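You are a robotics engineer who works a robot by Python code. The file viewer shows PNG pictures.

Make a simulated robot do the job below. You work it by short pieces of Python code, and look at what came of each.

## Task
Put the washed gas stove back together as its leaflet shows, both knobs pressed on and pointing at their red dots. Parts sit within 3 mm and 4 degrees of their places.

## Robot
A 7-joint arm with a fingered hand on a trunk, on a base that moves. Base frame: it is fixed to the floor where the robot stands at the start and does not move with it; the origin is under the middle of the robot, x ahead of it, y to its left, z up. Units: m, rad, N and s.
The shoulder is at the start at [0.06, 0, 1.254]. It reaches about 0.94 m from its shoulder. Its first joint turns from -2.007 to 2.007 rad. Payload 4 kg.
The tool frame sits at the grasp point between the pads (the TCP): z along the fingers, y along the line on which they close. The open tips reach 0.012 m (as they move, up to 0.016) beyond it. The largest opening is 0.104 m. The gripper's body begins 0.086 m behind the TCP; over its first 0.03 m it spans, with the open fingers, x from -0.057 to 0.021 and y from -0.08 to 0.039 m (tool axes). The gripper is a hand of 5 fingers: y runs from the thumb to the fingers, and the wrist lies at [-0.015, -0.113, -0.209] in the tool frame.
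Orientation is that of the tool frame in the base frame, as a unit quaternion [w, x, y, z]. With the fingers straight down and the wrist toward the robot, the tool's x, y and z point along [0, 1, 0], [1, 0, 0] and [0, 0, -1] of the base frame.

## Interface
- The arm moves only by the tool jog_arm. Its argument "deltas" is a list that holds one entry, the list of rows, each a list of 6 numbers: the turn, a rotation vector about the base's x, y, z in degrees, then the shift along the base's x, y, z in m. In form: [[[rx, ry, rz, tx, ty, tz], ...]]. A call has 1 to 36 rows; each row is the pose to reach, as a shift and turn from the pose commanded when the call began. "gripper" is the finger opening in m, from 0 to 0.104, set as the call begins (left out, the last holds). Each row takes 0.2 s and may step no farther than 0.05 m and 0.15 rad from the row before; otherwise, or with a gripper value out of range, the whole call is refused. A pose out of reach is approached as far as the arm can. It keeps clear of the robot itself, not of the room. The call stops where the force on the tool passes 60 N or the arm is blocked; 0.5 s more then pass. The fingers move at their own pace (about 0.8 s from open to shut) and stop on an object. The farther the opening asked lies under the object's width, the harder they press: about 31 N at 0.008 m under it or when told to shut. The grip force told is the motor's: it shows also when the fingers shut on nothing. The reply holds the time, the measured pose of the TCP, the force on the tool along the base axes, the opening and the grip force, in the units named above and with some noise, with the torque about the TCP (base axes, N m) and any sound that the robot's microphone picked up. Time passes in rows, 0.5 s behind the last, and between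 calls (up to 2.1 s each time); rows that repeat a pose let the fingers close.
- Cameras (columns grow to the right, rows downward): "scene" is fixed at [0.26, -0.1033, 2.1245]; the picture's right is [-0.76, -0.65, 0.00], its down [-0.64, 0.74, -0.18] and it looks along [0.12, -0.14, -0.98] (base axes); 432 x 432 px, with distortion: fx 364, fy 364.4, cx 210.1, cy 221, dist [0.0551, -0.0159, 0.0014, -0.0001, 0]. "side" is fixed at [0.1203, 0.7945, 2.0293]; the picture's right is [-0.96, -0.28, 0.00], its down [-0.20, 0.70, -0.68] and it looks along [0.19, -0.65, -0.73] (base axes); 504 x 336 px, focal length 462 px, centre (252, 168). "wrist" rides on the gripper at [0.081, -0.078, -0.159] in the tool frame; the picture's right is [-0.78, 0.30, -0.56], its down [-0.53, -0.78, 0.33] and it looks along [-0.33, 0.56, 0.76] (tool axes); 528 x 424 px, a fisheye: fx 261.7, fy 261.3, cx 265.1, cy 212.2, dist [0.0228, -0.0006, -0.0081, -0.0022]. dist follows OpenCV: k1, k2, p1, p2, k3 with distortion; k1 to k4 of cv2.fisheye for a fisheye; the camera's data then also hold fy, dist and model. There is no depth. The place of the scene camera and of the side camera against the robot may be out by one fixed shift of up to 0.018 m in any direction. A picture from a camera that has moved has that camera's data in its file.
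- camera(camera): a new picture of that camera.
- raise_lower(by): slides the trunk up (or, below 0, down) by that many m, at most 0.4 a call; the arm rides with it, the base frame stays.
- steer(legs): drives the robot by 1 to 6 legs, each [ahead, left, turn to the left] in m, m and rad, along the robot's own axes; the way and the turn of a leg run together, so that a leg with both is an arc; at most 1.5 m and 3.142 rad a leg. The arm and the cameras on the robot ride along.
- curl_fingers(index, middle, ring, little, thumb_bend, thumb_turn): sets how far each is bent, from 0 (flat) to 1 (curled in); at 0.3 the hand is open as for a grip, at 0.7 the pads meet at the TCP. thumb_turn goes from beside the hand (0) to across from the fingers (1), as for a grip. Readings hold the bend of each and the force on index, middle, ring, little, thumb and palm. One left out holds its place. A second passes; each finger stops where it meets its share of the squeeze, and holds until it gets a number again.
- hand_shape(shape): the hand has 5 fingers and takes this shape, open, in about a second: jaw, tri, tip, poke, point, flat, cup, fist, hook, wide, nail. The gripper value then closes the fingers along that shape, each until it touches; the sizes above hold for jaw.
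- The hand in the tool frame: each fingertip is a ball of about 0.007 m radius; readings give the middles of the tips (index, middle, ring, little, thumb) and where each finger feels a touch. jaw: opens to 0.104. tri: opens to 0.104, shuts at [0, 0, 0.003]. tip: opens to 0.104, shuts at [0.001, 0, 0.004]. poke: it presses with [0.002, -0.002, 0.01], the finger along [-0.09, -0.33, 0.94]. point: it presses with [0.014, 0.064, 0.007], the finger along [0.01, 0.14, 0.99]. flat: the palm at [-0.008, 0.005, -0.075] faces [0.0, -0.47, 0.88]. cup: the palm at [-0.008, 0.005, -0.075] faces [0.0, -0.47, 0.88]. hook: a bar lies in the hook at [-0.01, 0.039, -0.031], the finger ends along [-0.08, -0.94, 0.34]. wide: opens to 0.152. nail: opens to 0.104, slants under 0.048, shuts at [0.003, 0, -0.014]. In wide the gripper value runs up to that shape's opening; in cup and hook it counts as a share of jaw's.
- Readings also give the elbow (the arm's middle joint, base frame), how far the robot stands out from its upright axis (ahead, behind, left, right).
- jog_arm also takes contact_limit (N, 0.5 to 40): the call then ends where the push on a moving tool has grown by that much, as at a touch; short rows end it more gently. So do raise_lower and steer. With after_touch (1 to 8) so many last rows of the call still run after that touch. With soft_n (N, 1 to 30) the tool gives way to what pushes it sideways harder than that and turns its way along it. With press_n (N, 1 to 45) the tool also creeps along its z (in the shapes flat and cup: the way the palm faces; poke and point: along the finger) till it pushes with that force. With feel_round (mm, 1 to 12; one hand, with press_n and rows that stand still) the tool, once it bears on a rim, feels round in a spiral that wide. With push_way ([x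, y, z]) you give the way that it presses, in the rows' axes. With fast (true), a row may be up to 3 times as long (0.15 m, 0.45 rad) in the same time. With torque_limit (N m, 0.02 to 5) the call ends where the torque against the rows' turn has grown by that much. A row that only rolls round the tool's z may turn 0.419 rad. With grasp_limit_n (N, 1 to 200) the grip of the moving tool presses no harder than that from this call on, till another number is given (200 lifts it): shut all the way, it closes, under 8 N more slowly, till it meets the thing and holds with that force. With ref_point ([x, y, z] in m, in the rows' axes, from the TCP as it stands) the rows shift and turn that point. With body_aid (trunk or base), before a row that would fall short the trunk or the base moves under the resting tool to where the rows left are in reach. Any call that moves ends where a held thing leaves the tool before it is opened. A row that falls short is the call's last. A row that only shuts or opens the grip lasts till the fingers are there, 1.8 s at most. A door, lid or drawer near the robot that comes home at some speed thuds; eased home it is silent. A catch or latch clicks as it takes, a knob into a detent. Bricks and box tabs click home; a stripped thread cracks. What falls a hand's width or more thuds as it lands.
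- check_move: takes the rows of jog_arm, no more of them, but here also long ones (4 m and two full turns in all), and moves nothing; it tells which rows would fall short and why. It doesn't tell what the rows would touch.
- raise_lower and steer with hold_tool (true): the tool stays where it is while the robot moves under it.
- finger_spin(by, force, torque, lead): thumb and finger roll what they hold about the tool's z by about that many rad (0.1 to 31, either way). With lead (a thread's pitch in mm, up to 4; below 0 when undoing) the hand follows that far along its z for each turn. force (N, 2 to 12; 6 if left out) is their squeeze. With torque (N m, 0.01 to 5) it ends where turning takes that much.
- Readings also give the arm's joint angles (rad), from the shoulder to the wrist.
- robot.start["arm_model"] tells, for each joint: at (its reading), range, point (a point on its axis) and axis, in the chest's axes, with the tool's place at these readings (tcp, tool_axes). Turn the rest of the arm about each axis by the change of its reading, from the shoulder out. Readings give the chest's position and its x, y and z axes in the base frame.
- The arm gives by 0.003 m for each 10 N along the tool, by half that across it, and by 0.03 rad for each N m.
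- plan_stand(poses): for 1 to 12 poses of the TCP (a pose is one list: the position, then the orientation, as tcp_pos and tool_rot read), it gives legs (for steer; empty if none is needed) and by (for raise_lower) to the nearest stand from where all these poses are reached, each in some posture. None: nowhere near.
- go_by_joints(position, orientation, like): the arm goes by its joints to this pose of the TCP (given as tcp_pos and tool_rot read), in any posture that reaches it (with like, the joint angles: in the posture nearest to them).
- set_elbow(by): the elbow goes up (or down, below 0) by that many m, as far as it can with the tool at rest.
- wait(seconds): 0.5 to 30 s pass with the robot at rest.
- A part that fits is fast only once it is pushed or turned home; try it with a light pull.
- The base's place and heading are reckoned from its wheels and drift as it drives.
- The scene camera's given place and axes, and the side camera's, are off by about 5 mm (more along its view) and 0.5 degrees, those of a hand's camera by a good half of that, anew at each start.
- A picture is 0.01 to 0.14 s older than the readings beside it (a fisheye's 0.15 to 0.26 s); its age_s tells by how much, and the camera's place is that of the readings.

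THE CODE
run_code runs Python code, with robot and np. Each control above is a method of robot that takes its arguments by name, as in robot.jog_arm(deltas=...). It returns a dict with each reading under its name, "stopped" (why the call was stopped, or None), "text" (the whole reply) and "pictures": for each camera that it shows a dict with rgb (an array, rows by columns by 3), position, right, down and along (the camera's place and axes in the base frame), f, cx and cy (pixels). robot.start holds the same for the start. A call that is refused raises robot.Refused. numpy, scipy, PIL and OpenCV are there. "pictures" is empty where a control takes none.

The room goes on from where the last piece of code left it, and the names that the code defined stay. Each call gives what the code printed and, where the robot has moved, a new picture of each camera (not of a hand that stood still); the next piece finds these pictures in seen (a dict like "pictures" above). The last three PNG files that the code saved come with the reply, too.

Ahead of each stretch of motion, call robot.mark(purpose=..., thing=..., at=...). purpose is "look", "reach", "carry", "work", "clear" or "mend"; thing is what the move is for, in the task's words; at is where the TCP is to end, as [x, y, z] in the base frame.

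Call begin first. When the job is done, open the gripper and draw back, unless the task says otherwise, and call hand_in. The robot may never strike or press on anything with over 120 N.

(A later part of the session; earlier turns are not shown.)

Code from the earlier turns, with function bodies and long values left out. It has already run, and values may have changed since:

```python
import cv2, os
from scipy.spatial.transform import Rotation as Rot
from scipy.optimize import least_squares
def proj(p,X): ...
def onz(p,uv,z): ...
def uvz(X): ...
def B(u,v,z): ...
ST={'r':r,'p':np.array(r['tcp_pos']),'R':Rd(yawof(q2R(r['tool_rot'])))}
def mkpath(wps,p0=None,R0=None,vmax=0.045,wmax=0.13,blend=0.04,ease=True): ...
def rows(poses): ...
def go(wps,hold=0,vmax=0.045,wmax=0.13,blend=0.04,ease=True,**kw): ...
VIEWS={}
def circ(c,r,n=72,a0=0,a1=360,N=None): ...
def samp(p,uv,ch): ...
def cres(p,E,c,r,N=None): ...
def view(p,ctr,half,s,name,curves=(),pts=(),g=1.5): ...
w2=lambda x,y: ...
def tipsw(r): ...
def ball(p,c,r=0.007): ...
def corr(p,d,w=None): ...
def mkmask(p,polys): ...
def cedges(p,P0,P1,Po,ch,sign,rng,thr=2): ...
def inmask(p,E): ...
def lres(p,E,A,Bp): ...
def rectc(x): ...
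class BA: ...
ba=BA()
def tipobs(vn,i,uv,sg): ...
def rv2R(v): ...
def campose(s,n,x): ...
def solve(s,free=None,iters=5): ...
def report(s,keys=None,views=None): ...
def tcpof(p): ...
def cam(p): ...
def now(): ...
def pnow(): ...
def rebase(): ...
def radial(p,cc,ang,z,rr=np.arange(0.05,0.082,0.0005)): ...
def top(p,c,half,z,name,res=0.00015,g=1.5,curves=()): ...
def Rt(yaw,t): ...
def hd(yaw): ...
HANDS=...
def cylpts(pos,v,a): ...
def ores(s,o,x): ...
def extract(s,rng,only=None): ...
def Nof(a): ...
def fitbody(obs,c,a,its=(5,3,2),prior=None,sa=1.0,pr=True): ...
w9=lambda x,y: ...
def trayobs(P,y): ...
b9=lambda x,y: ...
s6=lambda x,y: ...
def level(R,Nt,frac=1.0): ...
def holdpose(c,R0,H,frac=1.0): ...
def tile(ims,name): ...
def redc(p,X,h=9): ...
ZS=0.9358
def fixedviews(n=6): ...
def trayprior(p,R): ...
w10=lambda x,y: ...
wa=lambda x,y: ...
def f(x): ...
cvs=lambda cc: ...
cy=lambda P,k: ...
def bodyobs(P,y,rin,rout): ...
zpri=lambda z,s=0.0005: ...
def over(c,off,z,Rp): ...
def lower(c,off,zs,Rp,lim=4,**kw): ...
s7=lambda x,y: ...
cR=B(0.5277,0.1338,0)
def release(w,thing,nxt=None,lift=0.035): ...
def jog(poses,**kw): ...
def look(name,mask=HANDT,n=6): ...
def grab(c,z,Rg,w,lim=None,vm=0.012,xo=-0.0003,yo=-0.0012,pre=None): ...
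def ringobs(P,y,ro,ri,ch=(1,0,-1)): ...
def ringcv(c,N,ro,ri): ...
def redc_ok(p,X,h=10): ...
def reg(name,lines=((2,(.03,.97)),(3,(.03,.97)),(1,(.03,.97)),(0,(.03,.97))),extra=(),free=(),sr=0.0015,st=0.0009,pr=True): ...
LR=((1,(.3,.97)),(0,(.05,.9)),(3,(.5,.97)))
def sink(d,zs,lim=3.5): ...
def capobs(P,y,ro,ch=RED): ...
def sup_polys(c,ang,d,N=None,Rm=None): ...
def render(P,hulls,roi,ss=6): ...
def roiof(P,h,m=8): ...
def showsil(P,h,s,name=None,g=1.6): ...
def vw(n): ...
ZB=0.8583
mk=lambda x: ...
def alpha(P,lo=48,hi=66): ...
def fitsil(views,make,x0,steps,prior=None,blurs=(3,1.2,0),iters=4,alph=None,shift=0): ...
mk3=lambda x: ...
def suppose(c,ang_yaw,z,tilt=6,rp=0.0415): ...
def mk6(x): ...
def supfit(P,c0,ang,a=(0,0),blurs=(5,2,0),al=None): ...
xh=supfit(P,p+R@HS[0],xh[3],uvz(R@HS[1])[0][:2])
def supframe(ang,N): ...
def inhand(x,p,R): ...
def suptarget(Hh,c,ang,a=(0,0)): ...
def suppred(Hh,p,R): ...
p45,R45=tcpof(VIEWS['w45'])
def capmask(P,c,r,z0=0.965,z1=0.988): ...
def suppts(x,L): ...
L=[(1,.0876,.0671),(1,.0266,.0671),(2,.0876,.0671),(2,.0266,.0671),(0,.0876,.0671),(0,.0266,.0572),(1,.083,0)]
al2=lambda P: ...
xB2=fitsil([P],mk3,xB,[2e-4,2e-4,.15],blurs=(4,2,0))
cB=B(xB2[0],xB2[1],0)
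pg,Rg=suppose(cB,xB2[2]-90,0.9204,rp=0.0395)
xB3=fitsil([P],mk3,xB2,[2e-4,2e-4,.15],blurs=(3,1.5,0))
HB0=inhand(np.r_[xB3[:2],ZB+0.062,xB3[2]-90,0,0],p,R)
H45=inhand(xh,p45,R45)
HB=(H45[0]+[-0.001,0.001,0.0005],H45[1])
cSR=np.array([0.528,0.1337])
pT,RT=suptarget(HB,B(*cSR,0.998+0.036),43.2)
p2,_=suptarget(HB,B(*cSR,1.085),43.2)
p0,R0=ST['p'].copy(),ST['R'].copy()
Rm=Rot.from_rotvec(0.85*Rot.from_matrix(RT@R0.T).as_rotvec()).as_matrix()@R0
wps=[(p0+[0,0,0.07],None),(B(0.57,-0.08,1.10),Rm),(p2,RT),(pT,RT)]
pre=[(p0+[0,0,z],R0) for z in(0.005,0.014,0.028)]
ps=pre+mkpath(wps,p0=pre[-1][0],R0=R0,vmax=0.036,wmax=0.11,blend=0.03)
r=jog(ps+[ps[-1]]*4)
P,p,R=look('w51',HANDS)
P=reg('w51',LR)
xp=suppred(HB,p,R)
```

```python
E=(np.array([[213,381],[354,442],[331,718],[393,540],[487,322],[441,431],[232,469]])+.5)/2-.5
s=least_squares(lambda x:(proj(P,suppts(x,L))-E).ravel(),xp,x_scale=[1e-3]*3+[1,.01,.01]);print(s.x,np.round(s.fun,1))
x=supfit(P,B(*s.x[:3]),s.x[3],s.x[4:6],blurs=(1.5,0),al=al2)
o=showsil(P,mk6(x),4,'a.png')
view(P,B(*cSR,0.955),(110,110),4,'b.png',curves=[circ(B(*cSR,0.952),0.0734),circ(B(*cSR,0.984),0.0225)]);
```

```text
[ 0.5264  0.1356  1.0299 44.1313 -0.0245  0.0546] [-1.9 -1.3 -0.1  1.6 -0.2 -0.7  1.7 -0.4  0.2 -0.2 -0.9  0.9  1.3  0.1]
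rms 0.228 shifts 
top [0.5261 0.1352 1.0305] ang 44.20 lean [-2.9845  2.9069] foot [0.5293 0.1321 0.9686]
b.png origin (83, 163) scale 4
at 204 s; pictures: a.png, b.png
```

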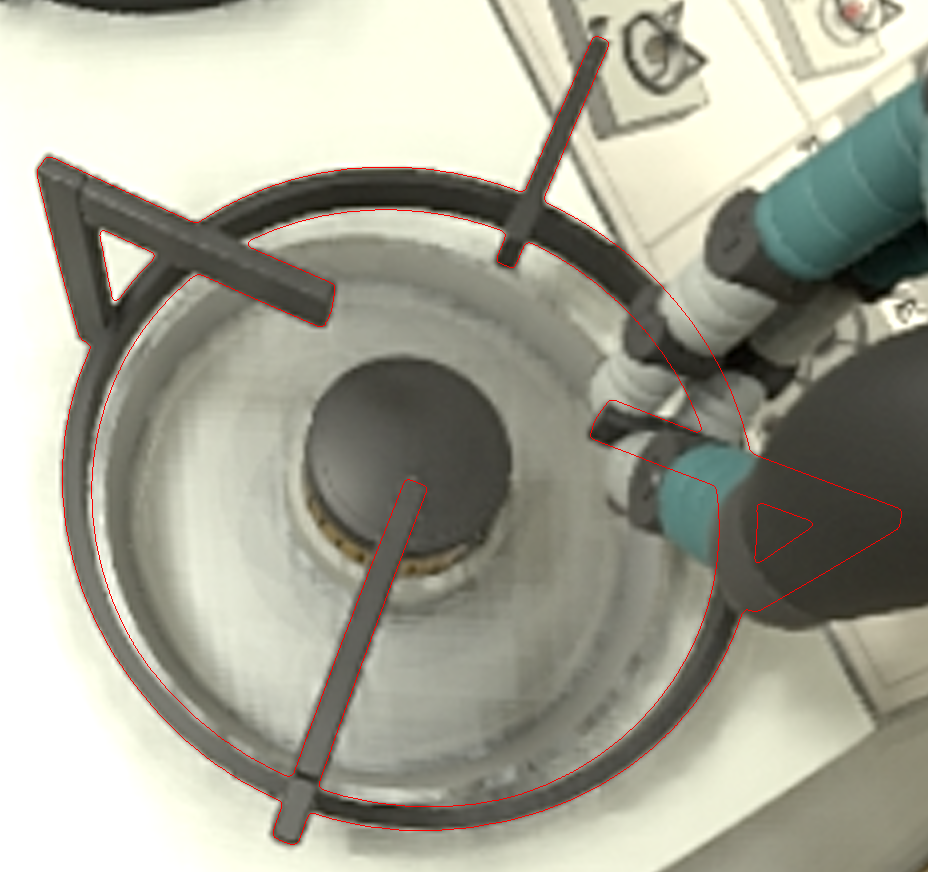

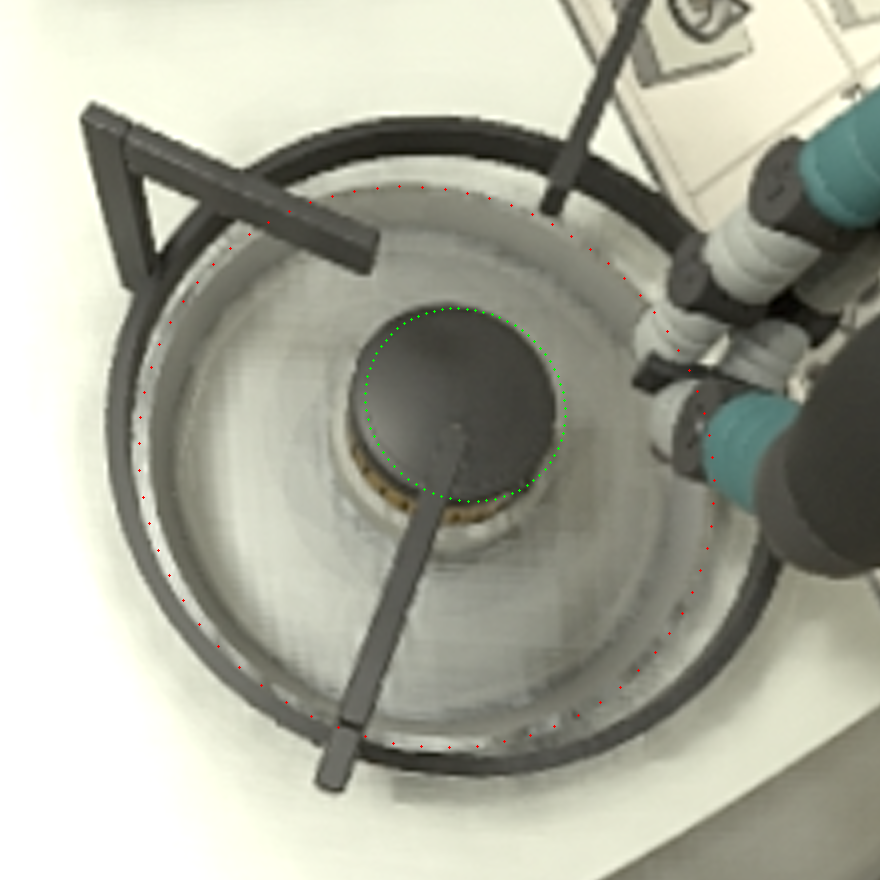

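```python
HB=inhand(x,p,R);print(HB[0],HB[1][:,2])
pT,RT=suptarget(HB,B(*cSR,0.998+0.021),44.0,(0.012,-0.012))
r=go([(pT,RT)],hold=3,vmax=0.010,wmax=0.04)
P,p,R=look('w52',HANDS)
P=reg('w52',LR);P['mask']=VIEWS['w52']['mask'].copy();capmask(P,cR,0.027)
xp=suppred(HB,p,R);print(xp)
x=supfit(P,B(*xp[:3]),xp[3],xp[4:6],blurs=(3,1.5,0),al=al2)
o=showsil(P,mk6(x),4,'a.png')
view(P,B(*cSR,0.955),(110,110),4,'b.png',curves=[circ(B(*cSR,0.952),0.0734)]);
```

```text
[ 0.037  -0.0032  0.013 ] [ 0.268   0.0834 -0.9598]
t 205.3 stop: None | uvz [0.5587 0.1066 1.0204] yaw 41.2 tilt [-7.25 15.13] err mm [ 2.7  0.5 -0.7]
   F [ 0.1 -0.5 -3.7] T [-0.1  -0.08  0.  ] w 0.0 gf 31.0 ff [16.0, 14.5, 0.0, 0.2, 30.4, 0.0] q [0.195, 1.037, 0.787, 1.642, -0.431, 0.112, -0.126]
   >> mean force: [0.05, 0.06, -3.42]
   >> touch: [[0.0092, 0.0015, 0.0036], [-0.0085, 0.002, 0.0031], -, -, [0.0001, -0.0038, 0.0035]]
   >> joints allow a turn about the tool's z of: [3.316, -2.443]
view w52 cmd-meas mm [-2.6  1.1  0.6]
w52 dotR  3 -0.58/0.84 | w52 dotL  3 -0.68/0.68 | w52 stove 1 21 0.00/0.11 | w52 stove 0 16 0.05/0.06 | w52 stove 3 22 -0.25/0.25 | 
vw52 [-0.1  1.4  0.3 -1.7 -0.2  0.9] [1.3 1.3 1.2 0.4 0.4 0.4]
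[ 0.5305  0.1325  1.0184 44.2428  0.013  -0.0108]
rms 0.268 shifts 
top [0.5289 0.1315 1.018 ] ang 44.77 lean [0.0129 0.0459] foot [0.5289 0.1315 0.956 ]
b.png origin (87, 159) scale 4
at 205 s; pictures: scene, wrist, side, a.png, b.png
```

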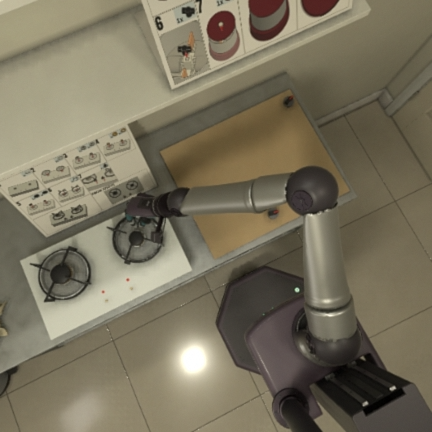

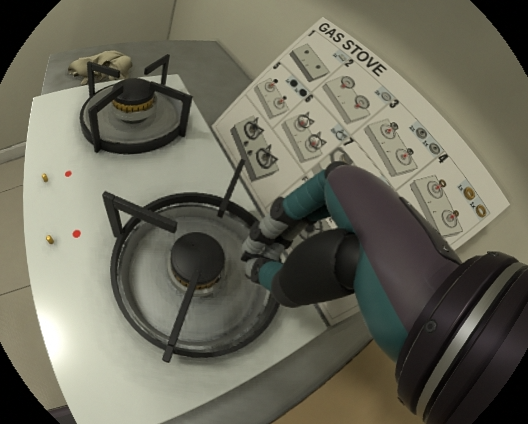

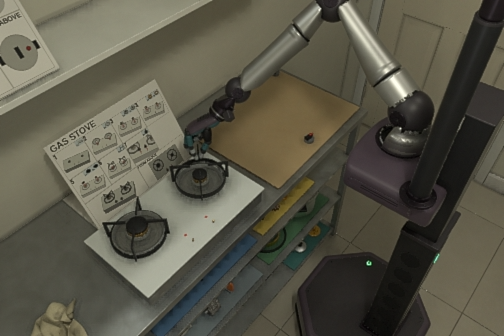

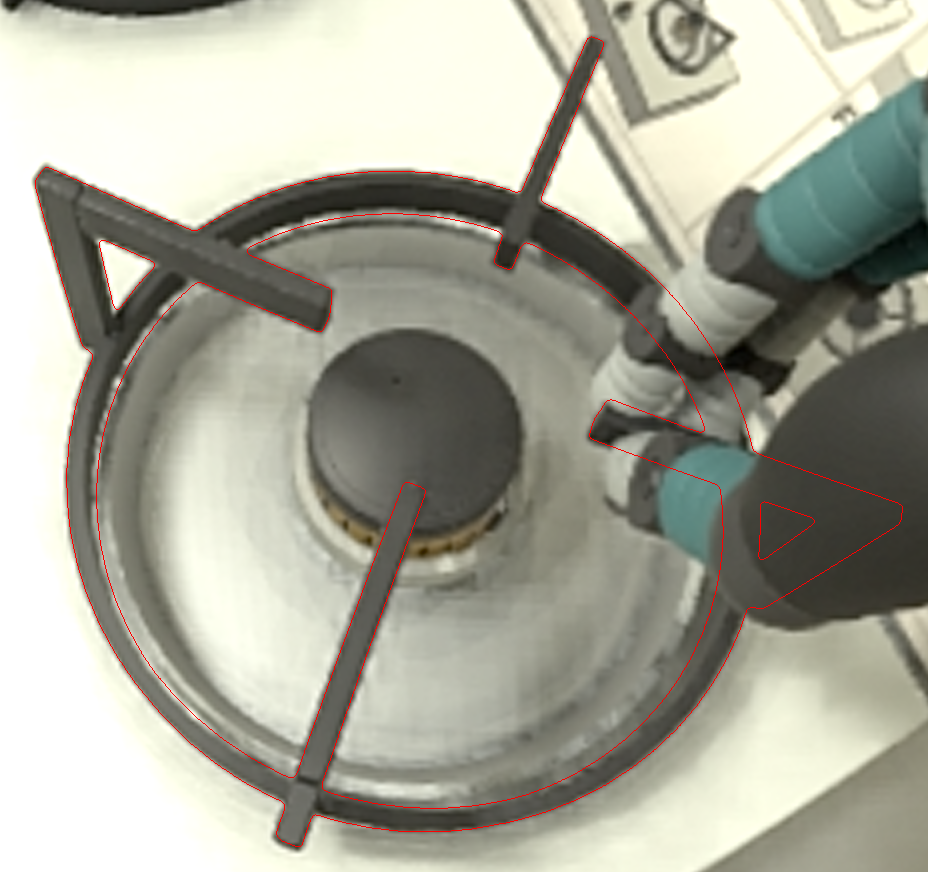

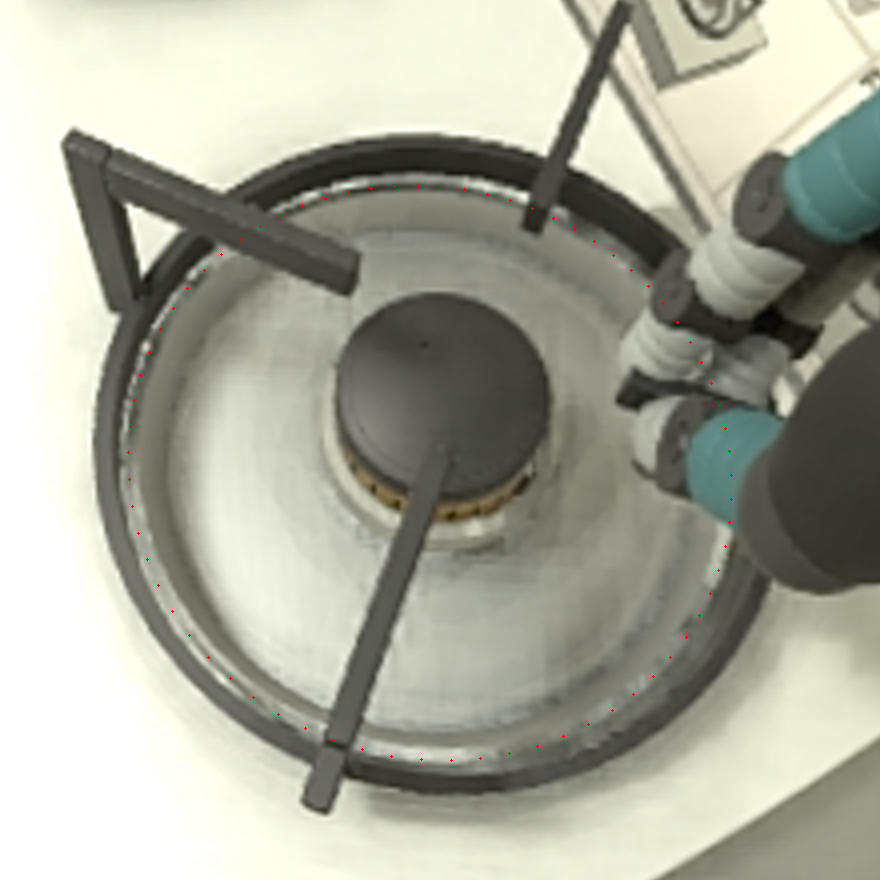

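```python
HB=inhand(x,p,R)
pT,RT=suptarget(HB,B(0.5277,0.1340,1.018),44.0,(0.003,-0.003))
print(uvz(pT-p)*1e3)
r=jog([(pT-[0,0,z],RT) for z in(0.0005,0.002,0.006,0.010,0.014,0.017,0.019,0.0205,0.022,0.022)],contact_limit=4.5)
print('sunk',1e3*(p[2]-ST['p'][2]))
P,p,R=look('w53',HANDS)
P=reg('w53',LR);P['mask']=VIEWS['w53']['mask'].copy();capmask(P,cR,0.027)
xp=suppred(HB,p,R);print(xp)
x=supfit(P,B(*xp[:3]),xp[3],xp[4:6],blurs=(3,1.5,0),al=al2)
o=showsil(P,mk6(x),4,'a.png')
```

```text
[[-1.5368  2.0721 -0.1983]]
t 208.0 stop: stopped in row 10: the force on the tool changed by as much as was asked; the commanded pose now lies on the row's line, as far along as the tool got | uvz [0.558  0.1074 1.0008] yaw 40.2 tilt [-7.23 15.68] err mm [0.9 0.4 2.4]
   F [-0.3  1.4 -2.4] T [-0.1  -0.1   0.01] w 0.0 gf 30.9 ff [16.4, 14.0, 0.0, 0.0, 30.6, 0.0] q [0.171, 1.068, 0.752, 1.642, -0.429, 0.059, -0.12]
   >> touch: [[0.0092, 0.0009, 0.004], [-0.0076, 0.0026, 0.0027], -, -, [0.0009, -0.0031, 0.0027]]
   >> joints allow a turn about the tool's z of: [3.316, -2.793]
   >> stopped in row 10: the force on the tool changed by as much as was asked; the commanded pose now lies on the row's line, as far along as the tool got
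sunk 19.615582738677915
view w53 cmd-meas mm [ 0. -0.  0.]
w53 dotR  3 -0.75/0.79 | w53 dotL  3 -0.94/0.94 | w53 stove 1 19 -0.21/0.28 | w53 stove 0 15 0.02/0.04 | w53 stove 3 20 -0.21/0.21 | 
vw53 [-0.3  0.5 -0.2 -0.7 -0.5  1.6] [1.3 1.3 1.2 0.4 0.4 0.4]
[ 0.5264  0.1345  0.9987 43.836   0.0036 -0.0074]
rms 0.314 shifts 
top [0.527  0.1346 0.9995] ang 44.31 lean [-0.2127  0.1501] foot [0.5273 0.1344 0.9375]
at 208 s; pictures: scene, wrist, side, a.png
```

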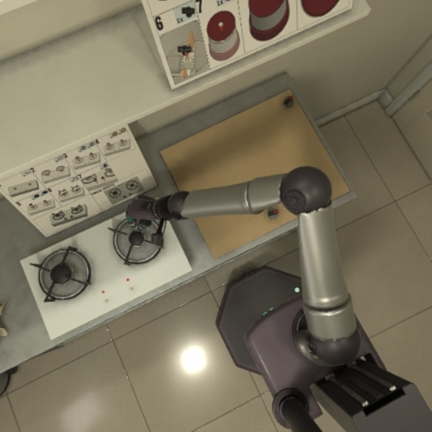

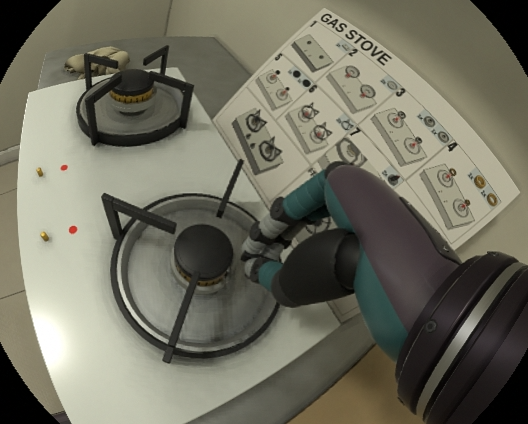

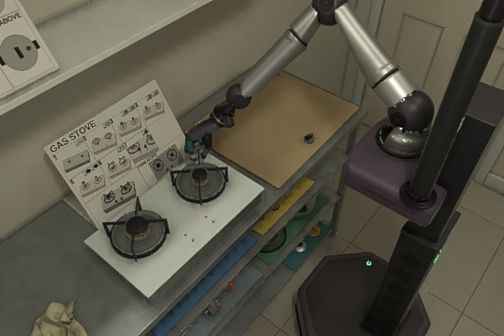

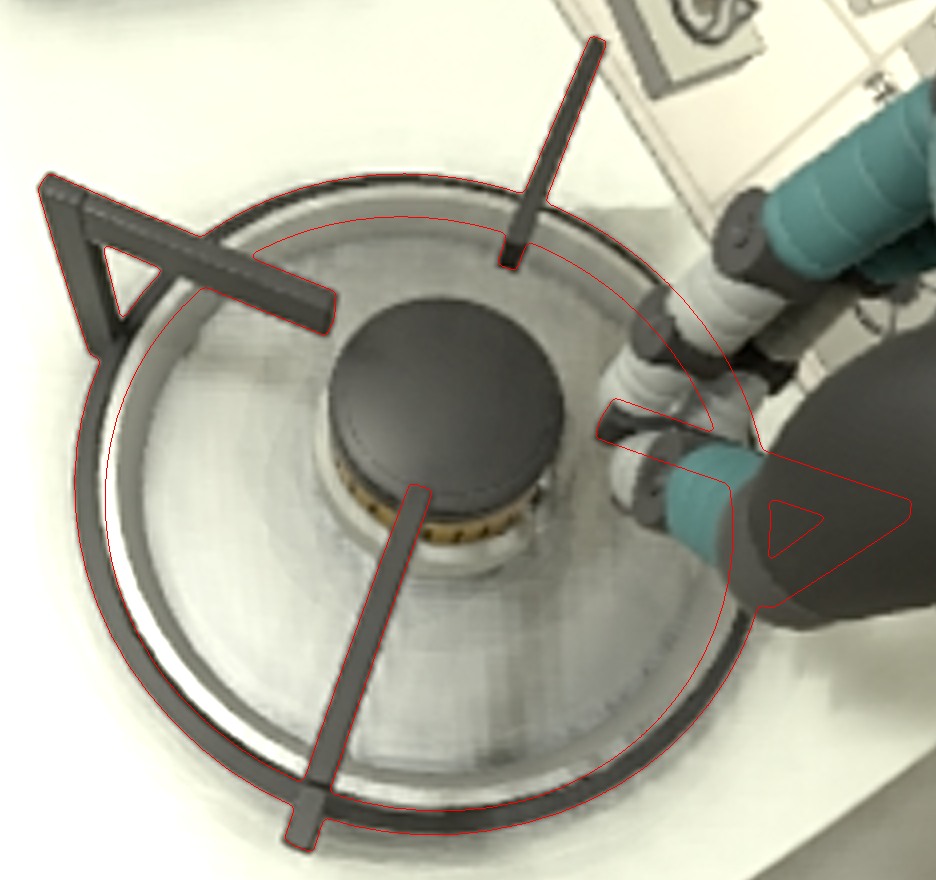

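```python
kA=B(0.414,-0.315,ZB+0.015);kB=B(0.76,-0.567,ZB+0.015)
def vis(X):
    out=[]
    for n in VIEWS:
        if n=='tmp' or 'mask' not in VIEWS[n]: continue
        P_=vw(n);q=proj(P_,X)[0];d=X-P_['position']
        if d@P_['along']>0.02 and 12<q[0]<516 and 12<q[1]<412 and P_['mask'][int(q[1]),int(q[0])]: out.append((round(np.linalg.norm(d),3),n))
    return sorted(out)
for nm,X in(('kA',kA),('kB',kB)):
    vs=vis(X);print(nm,vs)
    ims=[]
    for d,n in vs[:4]:
        h=int(0.034/d*261*1.1);ims.append(view(vw(n),X,h,420/(2*h),None,g=2.0))
    tile(ims,nm+'.png')
```

```text
kA [(np.float64(0.226), 'w13'), (np.float64(0.233), 'w14'), (np.float64(0.237), 'w43'), (np.float64(0.277), 'w35'), (np.float64(0.283), 'w44'), (np.float64(0.288), 'w2'), (np.float64(0.328), 'w39'), (np.float64(0.699), 'w1')]
kB [(np.float64(0.305), 'w50'), (np.float64(0.321), 'w49'), (np.float64(0.421), 'w43'), (np.float64(0.448), 'w44'), (np.float64(0.554), 'w13'), (np.float64(0.957), 'w1')]
at 208 s; pictures: kA.png, kB.png
```

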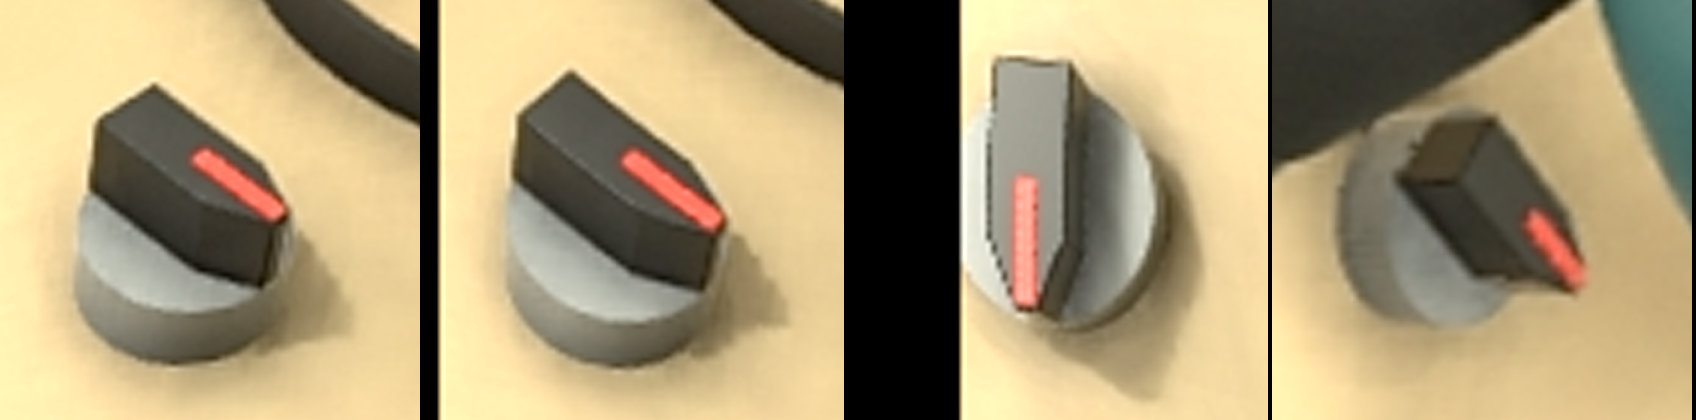

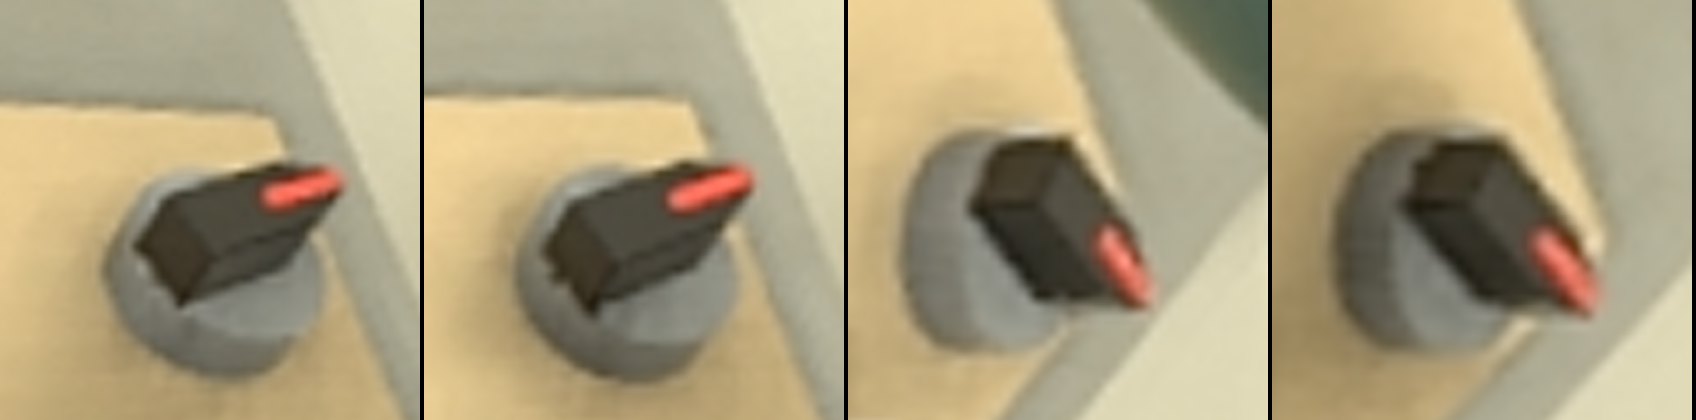

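```python
def knob_faces(c,ang,d,N=None):
    """c: centre of the skirt's underside; d: Rk,hs,H,a,b,c,w,wt,r0"""
    Rk,hs,H,a,b,ct,w,wt,r0=d
    F=supframe(ang,np.array([0,0,1.]) if N is None else N);Wd=lambda L:c+np.asarray(L,float)@F.T
    t=np.linspace(0,2*np.pi,49)[:-1];cir=lambda z:np.c_[Rk*np.cos(t),Rk*np.sin(t),np.full(len(t),z)]
    out=[(Wd(np.r_[cir(0),cir(hs)]),None),(Wd(cir(hs)),None)]
    hx=[(-a,-w),(b,-w),(ct,-wt),(ct,wt),(b,w),(-a,w)]
    for i in range(6):
        p_,q_=hx[i],hx[(i+1)%6];n=F@np.array([q_[1]-p_[1],p_[0]-q_[0],0])
        out.append((Wd([[*p_,hs],[*q_,hs],[*q_,H],[*p_,H]]),n))
    out.append((Wd([[*p_,H] for p_ in hx]),None))
    out.append((Wd([[xx,yy,H+zz] for xx in(r0,ct-0.0005) for yy in(-.0016,.0016) for zz in(0,0.0004)]),None))
    return out
def covmaps(P,faces,roi,ss=8,bl=0.65):
    x0,y0,x1,y1=roi;lab=np.zeros(((y1-y0)*ss,(x1-x0)*ss),np.uint8)
    for k,(X,n) in enumerate(faces):
        if n is not None and n@(P['position']-X[0])<=0: continue
        h=(proj(P,X)-[x0,y0]+.5)*ss-.5
        cv2.fillConvexPoly(lab,cv2.convexHull(np.round(h*16).astype(np.int32)),k+1,cv2.LINE_8,4)
    return np.array([cv2.GaussianBlur(cv2.resize((lab==k).astype(np.float32),(x1-x0,y1-y0),interpolation=cv2.INTER_AREA),(0,0),bl) for k in range(len(faces)+1)])
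def photofit(views,make,x0,steps,prior=None,blurs=(2.5,1.2,0.65),iters=4,shift=0,pad=4,show=None,sc=8):
    n=len(x0);nv=len(views) if shift else 0
    x=np.r_[x0,np.zeros(3*nv)].astype(float);steps=np.r_[steps,[2e-4]*3*nv]
    mk=lambda x,i:[(X+(x[n+3*i:n+3*i+3] if shift else 0),nn) for X,nn in make(x[:n])]
    for bl in blurs:
        data=[]
        for i,P in enumerate(views):
            fs=mk(x,i);roi=roiof(P,np.concatenate([f_[0] for f_ in fs]),pad+4)
            im=np.sqrt(np.clip(P['f32'],1,None)).astype(np.float32)
            if bl>0.7: im=cv2.GaussianBlur(im,(0,0),np.sqrt(bl**2-0.65**2))
            im=im[roi[1]:roi[3],roi[0]:roi[2]];cv=covmaps(P,fs,roi)
            m=(cv2.dilate((cv[0]<0.5).astype(np.uint8),np.ones((2*pad+1,)*2))*P['mask'][roi[1]:roi[3],roi[0]:roi[2]])>0
            Y,X=np.mgrid[:m.shape[0],:m.shape[1]];X=(X[m]-X[m].mean())/X[m].std();Y=(Y[m]-Y[m].mean())/Y[m].std()
            data.append((P,roi,im[m],m,X,Y))
        def f(x):
            out=[]
            for i,(P,roi,im,m,X,Y) in enumerate(data):
                cv=covmaps(P,mk(x,i),roi,bl=bl)[:,m]
                A=np.concatenate([cv,cv*X,cv*Y,cv[:2]*X*X,cv[:2]*Y*Y,cv[:2]*X*Y]).T;k=len(cv)
                col=np.linalg.solve(A.T@A+np.diag(np.r_[[1e-3]*k,[0.5]*(A.shape[1]-k)]),A.T@im)
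                out.append((A@col-im).ravel())
            return np.concatenate(out+[pri(x)])
        pri=lambda x:np.r_[prior(x[:n]) if prior else [],x[n:]/shift if shift else []]
        for it in range(iters):
            r_=f(x);J=np.array([(f(x+s*e)-f(x-s*e))/2 for s,e in zip(steps,np.eye(len(x)))]).T
            w=1/(1+(r_/0.5)**2);k=len(pri(x))
            if k: w[-k:]=1
            Hs=J.T@(J*w[:,None])+1e-3*np.eye(len(x))
            dx=-np.linalg.solve(Hs,J.T@(w*r_));x=x+np.clip(dx,-8,8)*steps
    print('rms %.3f'%np.sqrt(np.mean(f(x)**2)),'shifts',np.round(uvz(x[n:].reshape(-1,3))*1e3,1).tolist() if shift else '','sd',np.round(np.sqrt(np.diag(np.linalg.inv(Hs)))[:n]*0.6*steps[:n],4))
    if show: tile([showfaces(P,mk(x,i),sc) for i,P in enumerate(views)],show)
    return x[:n]
def showfaces(P,fs,s=8,g=2.0,m=10):
    roi=roiof(P,np.concatenate([f_[0] for f_ in fs]),m);hx,hy=(roi[2]-roi[0])//2,(roi[3]-roi[1])//2;ctr=np.array([roi[0]+hx,roi[1]+hy])
    o=view(P,ctr,(hx,hy),s,None,g=g);lab=np.zeros(o.shape[:2],np.uint8)
    for k,(X,n) in enumerate(fs):
        if n is not None and n@(P['position']-X[0])<=0: continue
        h=(proj(P,X)-roi[:2]+.5)*s-.5;cv2.fillConvexPoly(lab,cv2.convexHull(np.round(h*16).astype(np.int32)),k+1,cv2.LINE_8,4)
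    e=(lab!=np.roll(lab,1,0))|(lab!=np.roll(lab,1,1));o[e]=(0,255,0);return o
d0=[0.0185,0.014,0.030,0.018,0.008,0.019,0.006,0.002,0.001]
vsA=[vw(n) for n in('w13','w14','w43','w35')]
tile([showfaces(P_,knob_faces(B(0.414,-0.315,ZB),-97,d0),6) for P_ in vsA],'a.png')
```

```text
at 208 s; pictures: a.png
```

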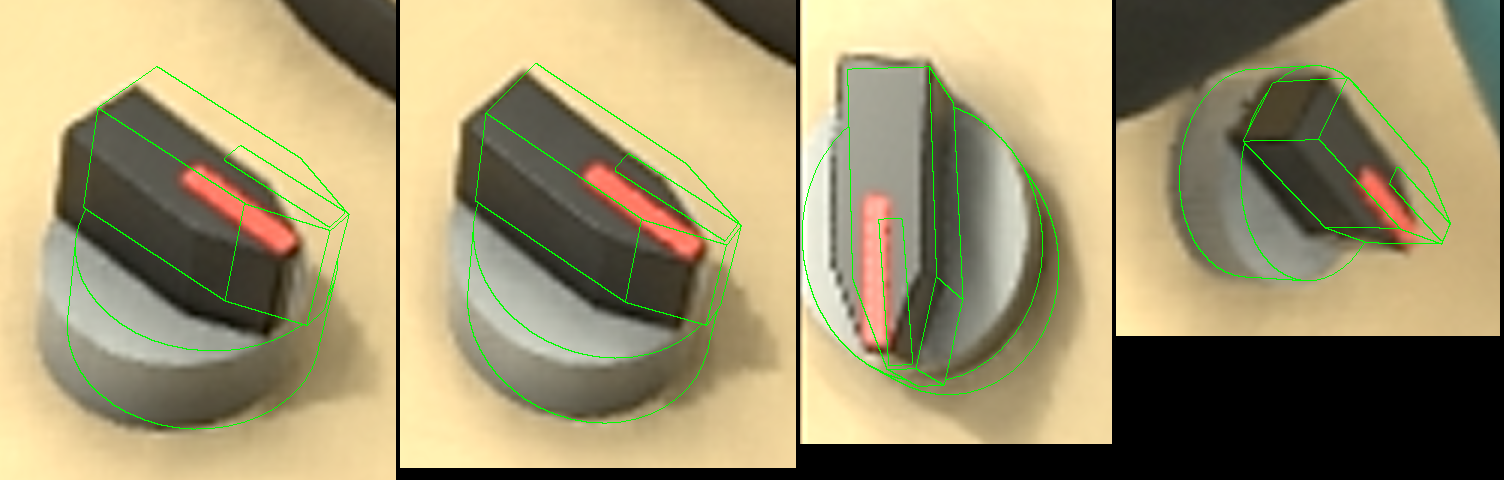

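```python
import time;t0=time.time()
mkK=lambda x:knob_faces(B(x[0],x[1],ZB),x[2],x[3:])
xk=photofit(vsA,lambda x:knob_faces(B(x[0],x[1],ZB),x[2],d0),[0.4115,-0.3135,-98],[3e-4,3e-4,.7],blurs=(2.5,1.2),iters=3,shift=0.0015)
print(xk,time.time()-t0)
xk=photofit(vsA,mkK,np.r_[xk,d0],[2e-4,2e-4,.5]+[2e-4]*9,blurs=(1.5,0.65),iters=4,shift=0.0015,show='a.png',sc=6)
print(xk,time.time()-t0)
```

```text
rms 0.452 shifts [[1.3, 0.7, -4.8], [0.8, -0.6, -3.0], [-0.5, -0.1, -2.4], [0.4, -2.6, -3.3]] sd [0.0002 0.0002 0.0858]
[   0.4123   -0.3116 -100.9471] 8.999609231948853
rms 0.565 shifts [[-2.4, -1.4, 2.0], [-0.1, -1.0, 1.5], [-0.9, 0.1, -1.2], [0.6, -2.5, -0.5]] sd [0.0001 0.0001 0.0628 0.     0.     0.0001 0.     0.0001 0.     0.     0.0001 0.0001]
[   0.4121   -0.3112 -101.1649    0.0188    0.0119    0.0263    0.0176    0.0082    0.0196    0.0066    0.001     0.0002] 28.007622480392456
at 208 s; pictures: a.png
```

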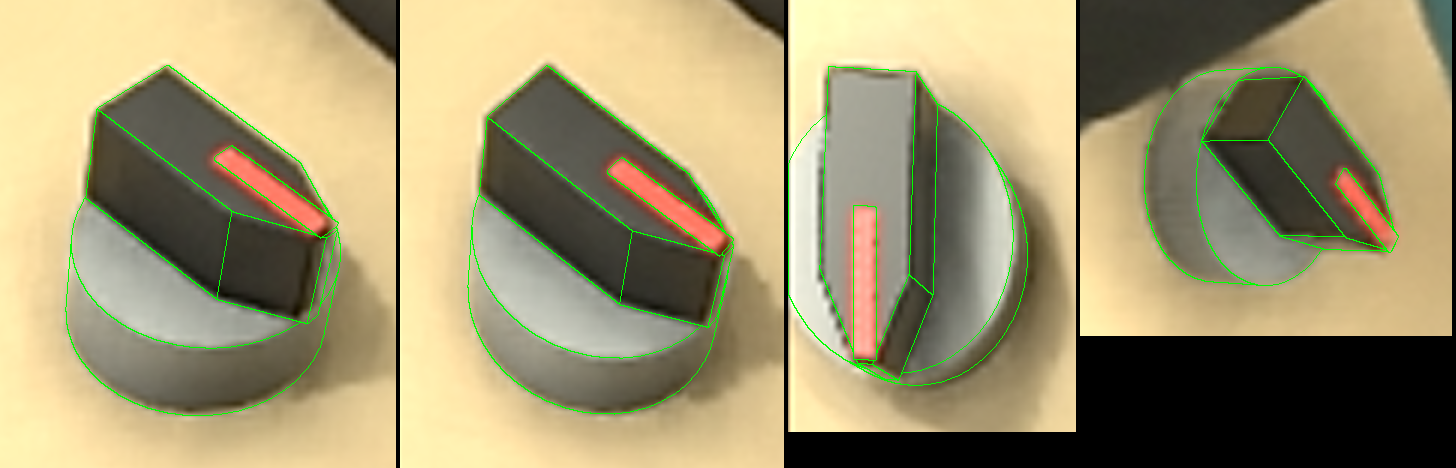

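```python
DK=xk[3:].copy();DK[5]=0.019;DK[7]=0.0014
mkK3=lambda x:knob_faces(B(x[0],x[1],ZB),x[2],DK)
vsB=[vw(n) for n in('w50','w49','w43','w44')]
xkB=photofit(vsB,mkK3,[0.759,-0.566,-72],[3e-4,3e-4,.7],blurs=(2.5,1.2,0.65),iters=3,shift=0.0015,show='a.png',sc=8);print(xkB)
sR=B(0.398,0.220,ZS+0.005);sL=B(0.400,0.304,ZS+0.005)
for nm,X in(('sR',sR),('sL',sL)):
    vs=vis(X);print(nm,[(float(a),b) for a,b in vs])
    ims=[]
    for d,n in vs[:6]:
        h=int(0.013/d*261*1.1);ims.append(view(vw(n),X,h,300/(2*h),None,g=1.1))
    tile(ims,nm+'.png')
```

```text
rms 0.534 shifts [[2.4, 0.4, 0.5], [-0.5, 1.3, -0.8], [0.7, 0.4, -0.9], [1.0, -1.2, 0.5]] sd [0.0002 0.0001 0.0842]
[  0.7541  -0.5681 -72.5009]
sR [(0.145, 'w16'), (0.164, 'w15'), (0.18, 'w10'), (0.18, 'w17'), (0.197, 'w23'), (0.2, 'w33'), (0.201, 'w32'), (0.204, 'w31'), (0.212, 'w42'), (0.221, 'w41'), (0.235, 'w34'), (0.246, 'w40'), (0.281, 'w53'), (0.298, 'w51'), (0.298, 'w52')]
sL [(0.168, 'w10'), (0.174, 'w12'), (0.185, 'w11'), (0.188, 'w16'), (0.217, 'w17'), (0.22, 'w20'), (0.222, 'w26'), (0.227, 'w36'), (0.25, 'w42'), (0.258, 'w41'), (0.259, 'w46'), (0.333, 'w53'), (0.345, 'w51'), (0.349, 'w52')]
at 208 s; pictures: a.png, sR.png, sL.png
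```

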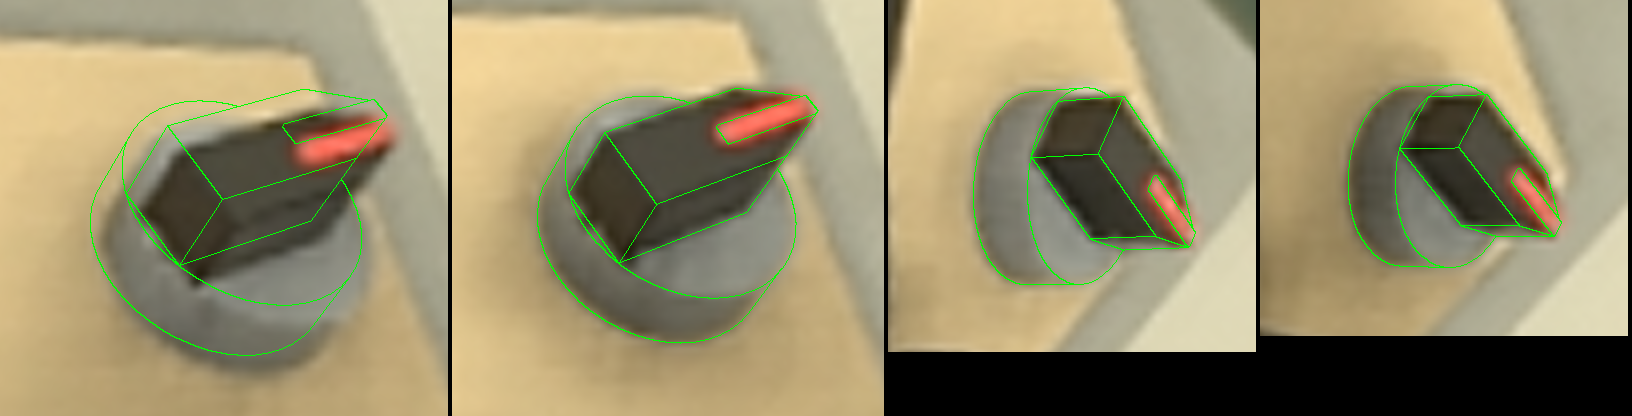

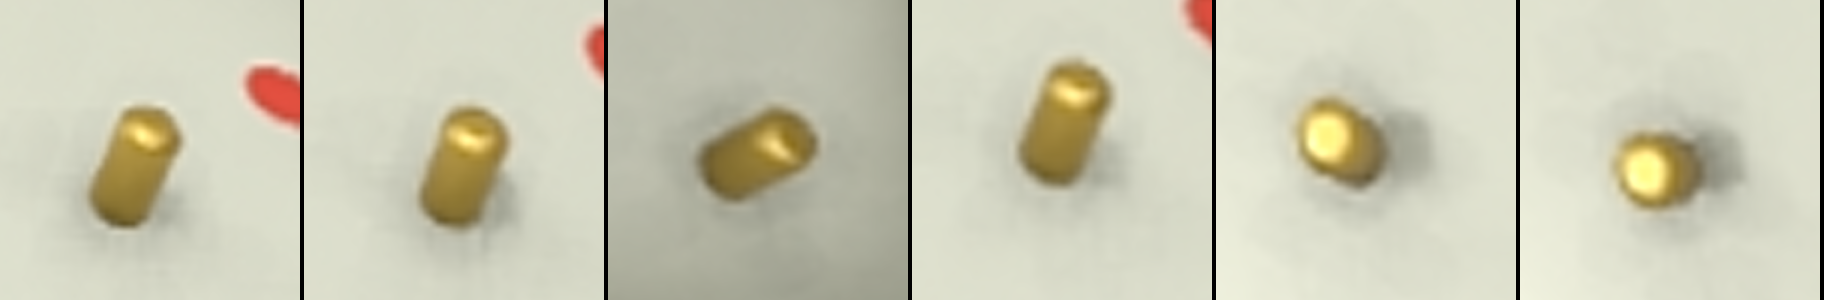

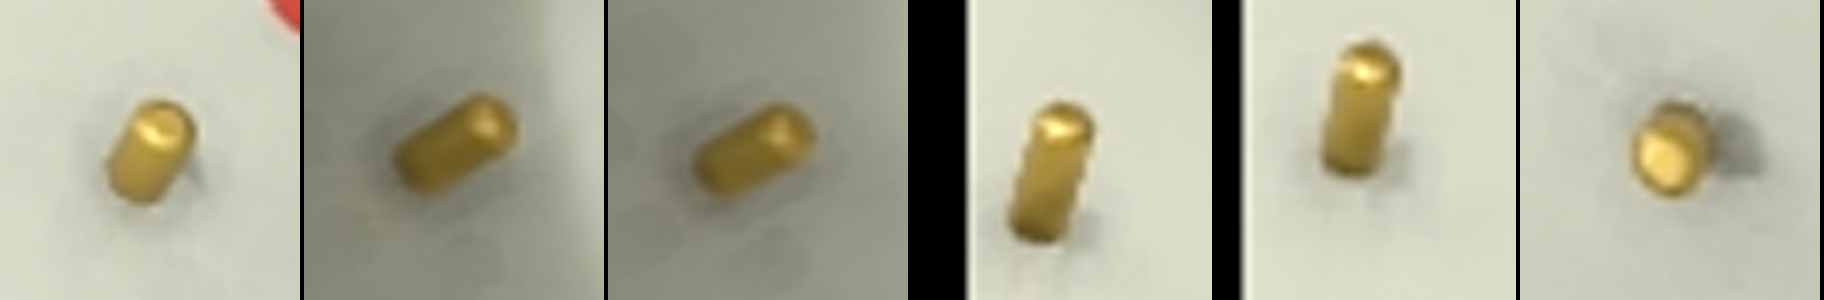

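```python
def stem_faces(c,rs,h,ch=0.0012):
    t=np.linspace(0,2*np.pi,33)[:-1];cir=lambda r_,z:c+np.c_[r_*np.cos(t),r_*np.sin(t),np.full(len(t),z)]
    return [(np.r_[cir(rs,0),cir(rs,h-ch*1.5),cir(rs-ch,h)],None),(cir(rs-ch*0.6,h-0.0004),None)]
print([n for n in ba.views])
res={}
for nm,x0,names in(('R',[0.398,0.220],['w16','w15','w10','w23','w32','w42','w41','w53']),('L',[0.400,0.304],['w10','w12','w11','w20','w26','w36','w42','w46'])):
    vs=[vw(n) for n in names if n in ba.views]
    res[nm]=photofit(vs,lambda x:stem_faces(B(x[0],x[1],ZS),x[2],x[3]),[*x0,0.003,0.012],[2e-4,2e-4,1e-4,2e-4],blurs=(2,1.2,0.65),iters=4,shift=0.0005,pad=3,show='st'+nm+'.png',sc=6)
    print(nm,[n for n in names if n in ba.views],np.round(res[nm],5))
print(ba.x['dotR'],ba.x['dotL'])
```

```text
['w0', 'w1', 'w2', 'w3', 's', 'd', 'w5', 'w7', 'w9', 'w10', 'w18', 'w20', 'w26', 'w27', 'w22', 'w28', 'w30', 'w31', 'w32', 'w33', 'w36', 'w37', 'w38', 'w40', 'w41', 'w42', 'w46', 'w47', 'w48', 'w51', 'w52', 'w53']
rms 0.415 shifts [[0.6, -0.1, 0.3], [-0.6, -0.1, 0.1], [0.7, -0.1, -0.1], [-0.7, -0.1, 0.1], [-0.4, 0.5, 0.4]] sd [0.0001 0.0001 0.     0.0001]
R ['w10', 'w32', 'w42', 'w41', 'w53'] [0.3971 0.2201 0.0028 0.0111]
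rms 0.559 shifts [[-0.1, 0.2, -0.1], [-0.1, -0.2, -0.0], [0.1, -0.2, 0.0], [0.2, -0.2, 0.3], [-0.2, 0.4, 0.3], [-0.4, -0.5, 0.1]] sd [0.0001 0.0001 0.     0.0001]
L ['w10', 'w20', 'w26', 'w36', 'w42', 'w46'] [0.4004 0.3039 0.0033 0.0095]
[0.4278 0.2193 0.9363] [0.4299 0.3034 0.9362]
at 208 s; pictures: stR.png, stL.png
```

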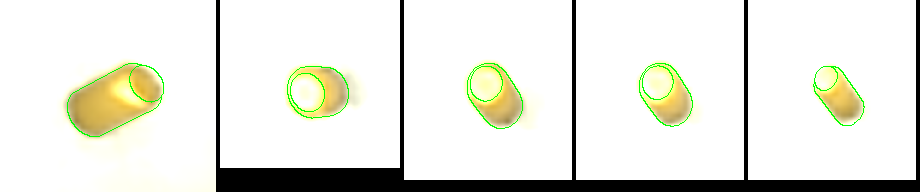

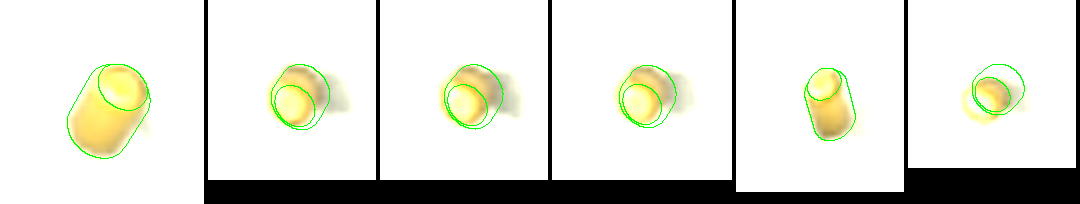

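```python
def albrass(P):
    f=P['f32'];d=(f[...,0]-f[...,2])/(f[...,0]+10)
    return np.clip((d-0.12)/0.42,0,1).astype(np.float32)
def stemhull(c,rs,h): return stem_faces(c,rs,h)[0][0][None]
for nm,x0,dk,names in(('R',[0.3972,0.2201],'dotR',['w16','w15','w10','w17','w23','w33','w32','w31','w42','w41','w34','w53']),('L',[0.3992,0.3041],'dotL',['w10','w12','w11','w20','w26','w36','w42','w41','w46'])):
    vs=[]
    for n in names:
        P_=dict(vw(n));e=redc_ok(P_,B(*ba.x[dk]))
        if e is None: continue
        d=onz(P_,e,ba.x[dk][2])[0]-B(*ba.x[dk]);P_['position']=P_['position']-d;vs.append(P_)
        xx=fitsil([P_],lambda x:stemhull(B(x[0],x[1],ZS),0.003,0.011),x0,[2e-4,2e-4],blurs=(1.5,0.7),alph=albrass);print(nm,n,np.round(uvz(d)[0]*1e3,1),np.round(xx,4))
    xx=fitsil(vs,lambda x:stemhull(B(x[0],x[1],ZS),x[2],x[3]),[*x0,0.003,0.011],[2e-4,2e-4,1e-4,2e-4],blurs=(1.5,0.7),alph=albrass);print(nm,'all',np.round(xx,5));res[nm]=xx
```

```text
rms 0.131 shifts 
R w16 [-3.4  0.2  0. ] [0.3986 0.22  ]
rms 0.076 shifts 
R w15 [-0.3 -1.2  0. ] [0.3978 0.22  ]
rms 0.062 shifts 
R w10 [0.1 0.  0. ] [0.3978 0.2198]
rms 0.048 shifts 
R w17 [3.9 2.  0. ] [0.3969 0.2201]
rms 0.059 shifts 
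R w23 [-1.3  1.9  0. ] [0.3975 0.2202]
rms 0.061 shifts 
R w33 [-1.6 -0.1  0. ] [0.3975 0.2201]
rms 0.051 shifts 
R w32 [-1.4  0.2  0. ] [0.3974 0.2201]
rms 0.057 shifts 
R w31 [-0.3  0.   0. ] [0.3977 0.2202]
rms 0.057 shifts 
R w42 [-0.1  0.   0. ] [0.3978 0.2203]
rms 0.054 shifts 
R w41 [-1.5  0.3  0. ] [0.3977 0.2202]
rms 0.038 shifts 
R w34 [0.8 1.  0. ] [0.3974 0.2202]
rms 0.053 shifts 
R w53 [-1.4  1.4  0. ] [0.3976 0.2203]
rms 0.080 shifts 
R all [0.3977 0.22   0.0028 0.0109]
rms 0.056 shifts 
L w10 [ 0.1 -0.   0. ] [0.3999 0.3041]
rms 0.053 shifts 
L w12 [0.9 0.  0. ] [0.3994 0.3045]
rms 0.043 shifts 
L w11 [0.2 0.5 0. ] [0.3996 0.3042]
rms 0.041 shifts 
L w20 [-0.  0.  0.] [0.3997 0.304 ]
rms 0.040 shifts 
L w26 [-0.  0.  0.] [0.3998 0.304 ]
rms 0.038 shifts 
L w36 [ 0.1 -0.   0. ] [0.3997 0.304 ]
rms 0.051 shifts 
L w42 [ 0. -0.  0.] [0.3999 0.3043]
rms 0.050 shifts 
L w41 [-1.4  0.5  0. ] [0.3998 0.3042]
rms 0.038 shifts 
L w46 [-2.  -1.5  0. ] [0.3995 0.3039]
rms 0.042 shifts 
L all [0.3998 0.3041 0.0029 0.0107]
at 208 s; pictures: none, as the robot has not moved
```

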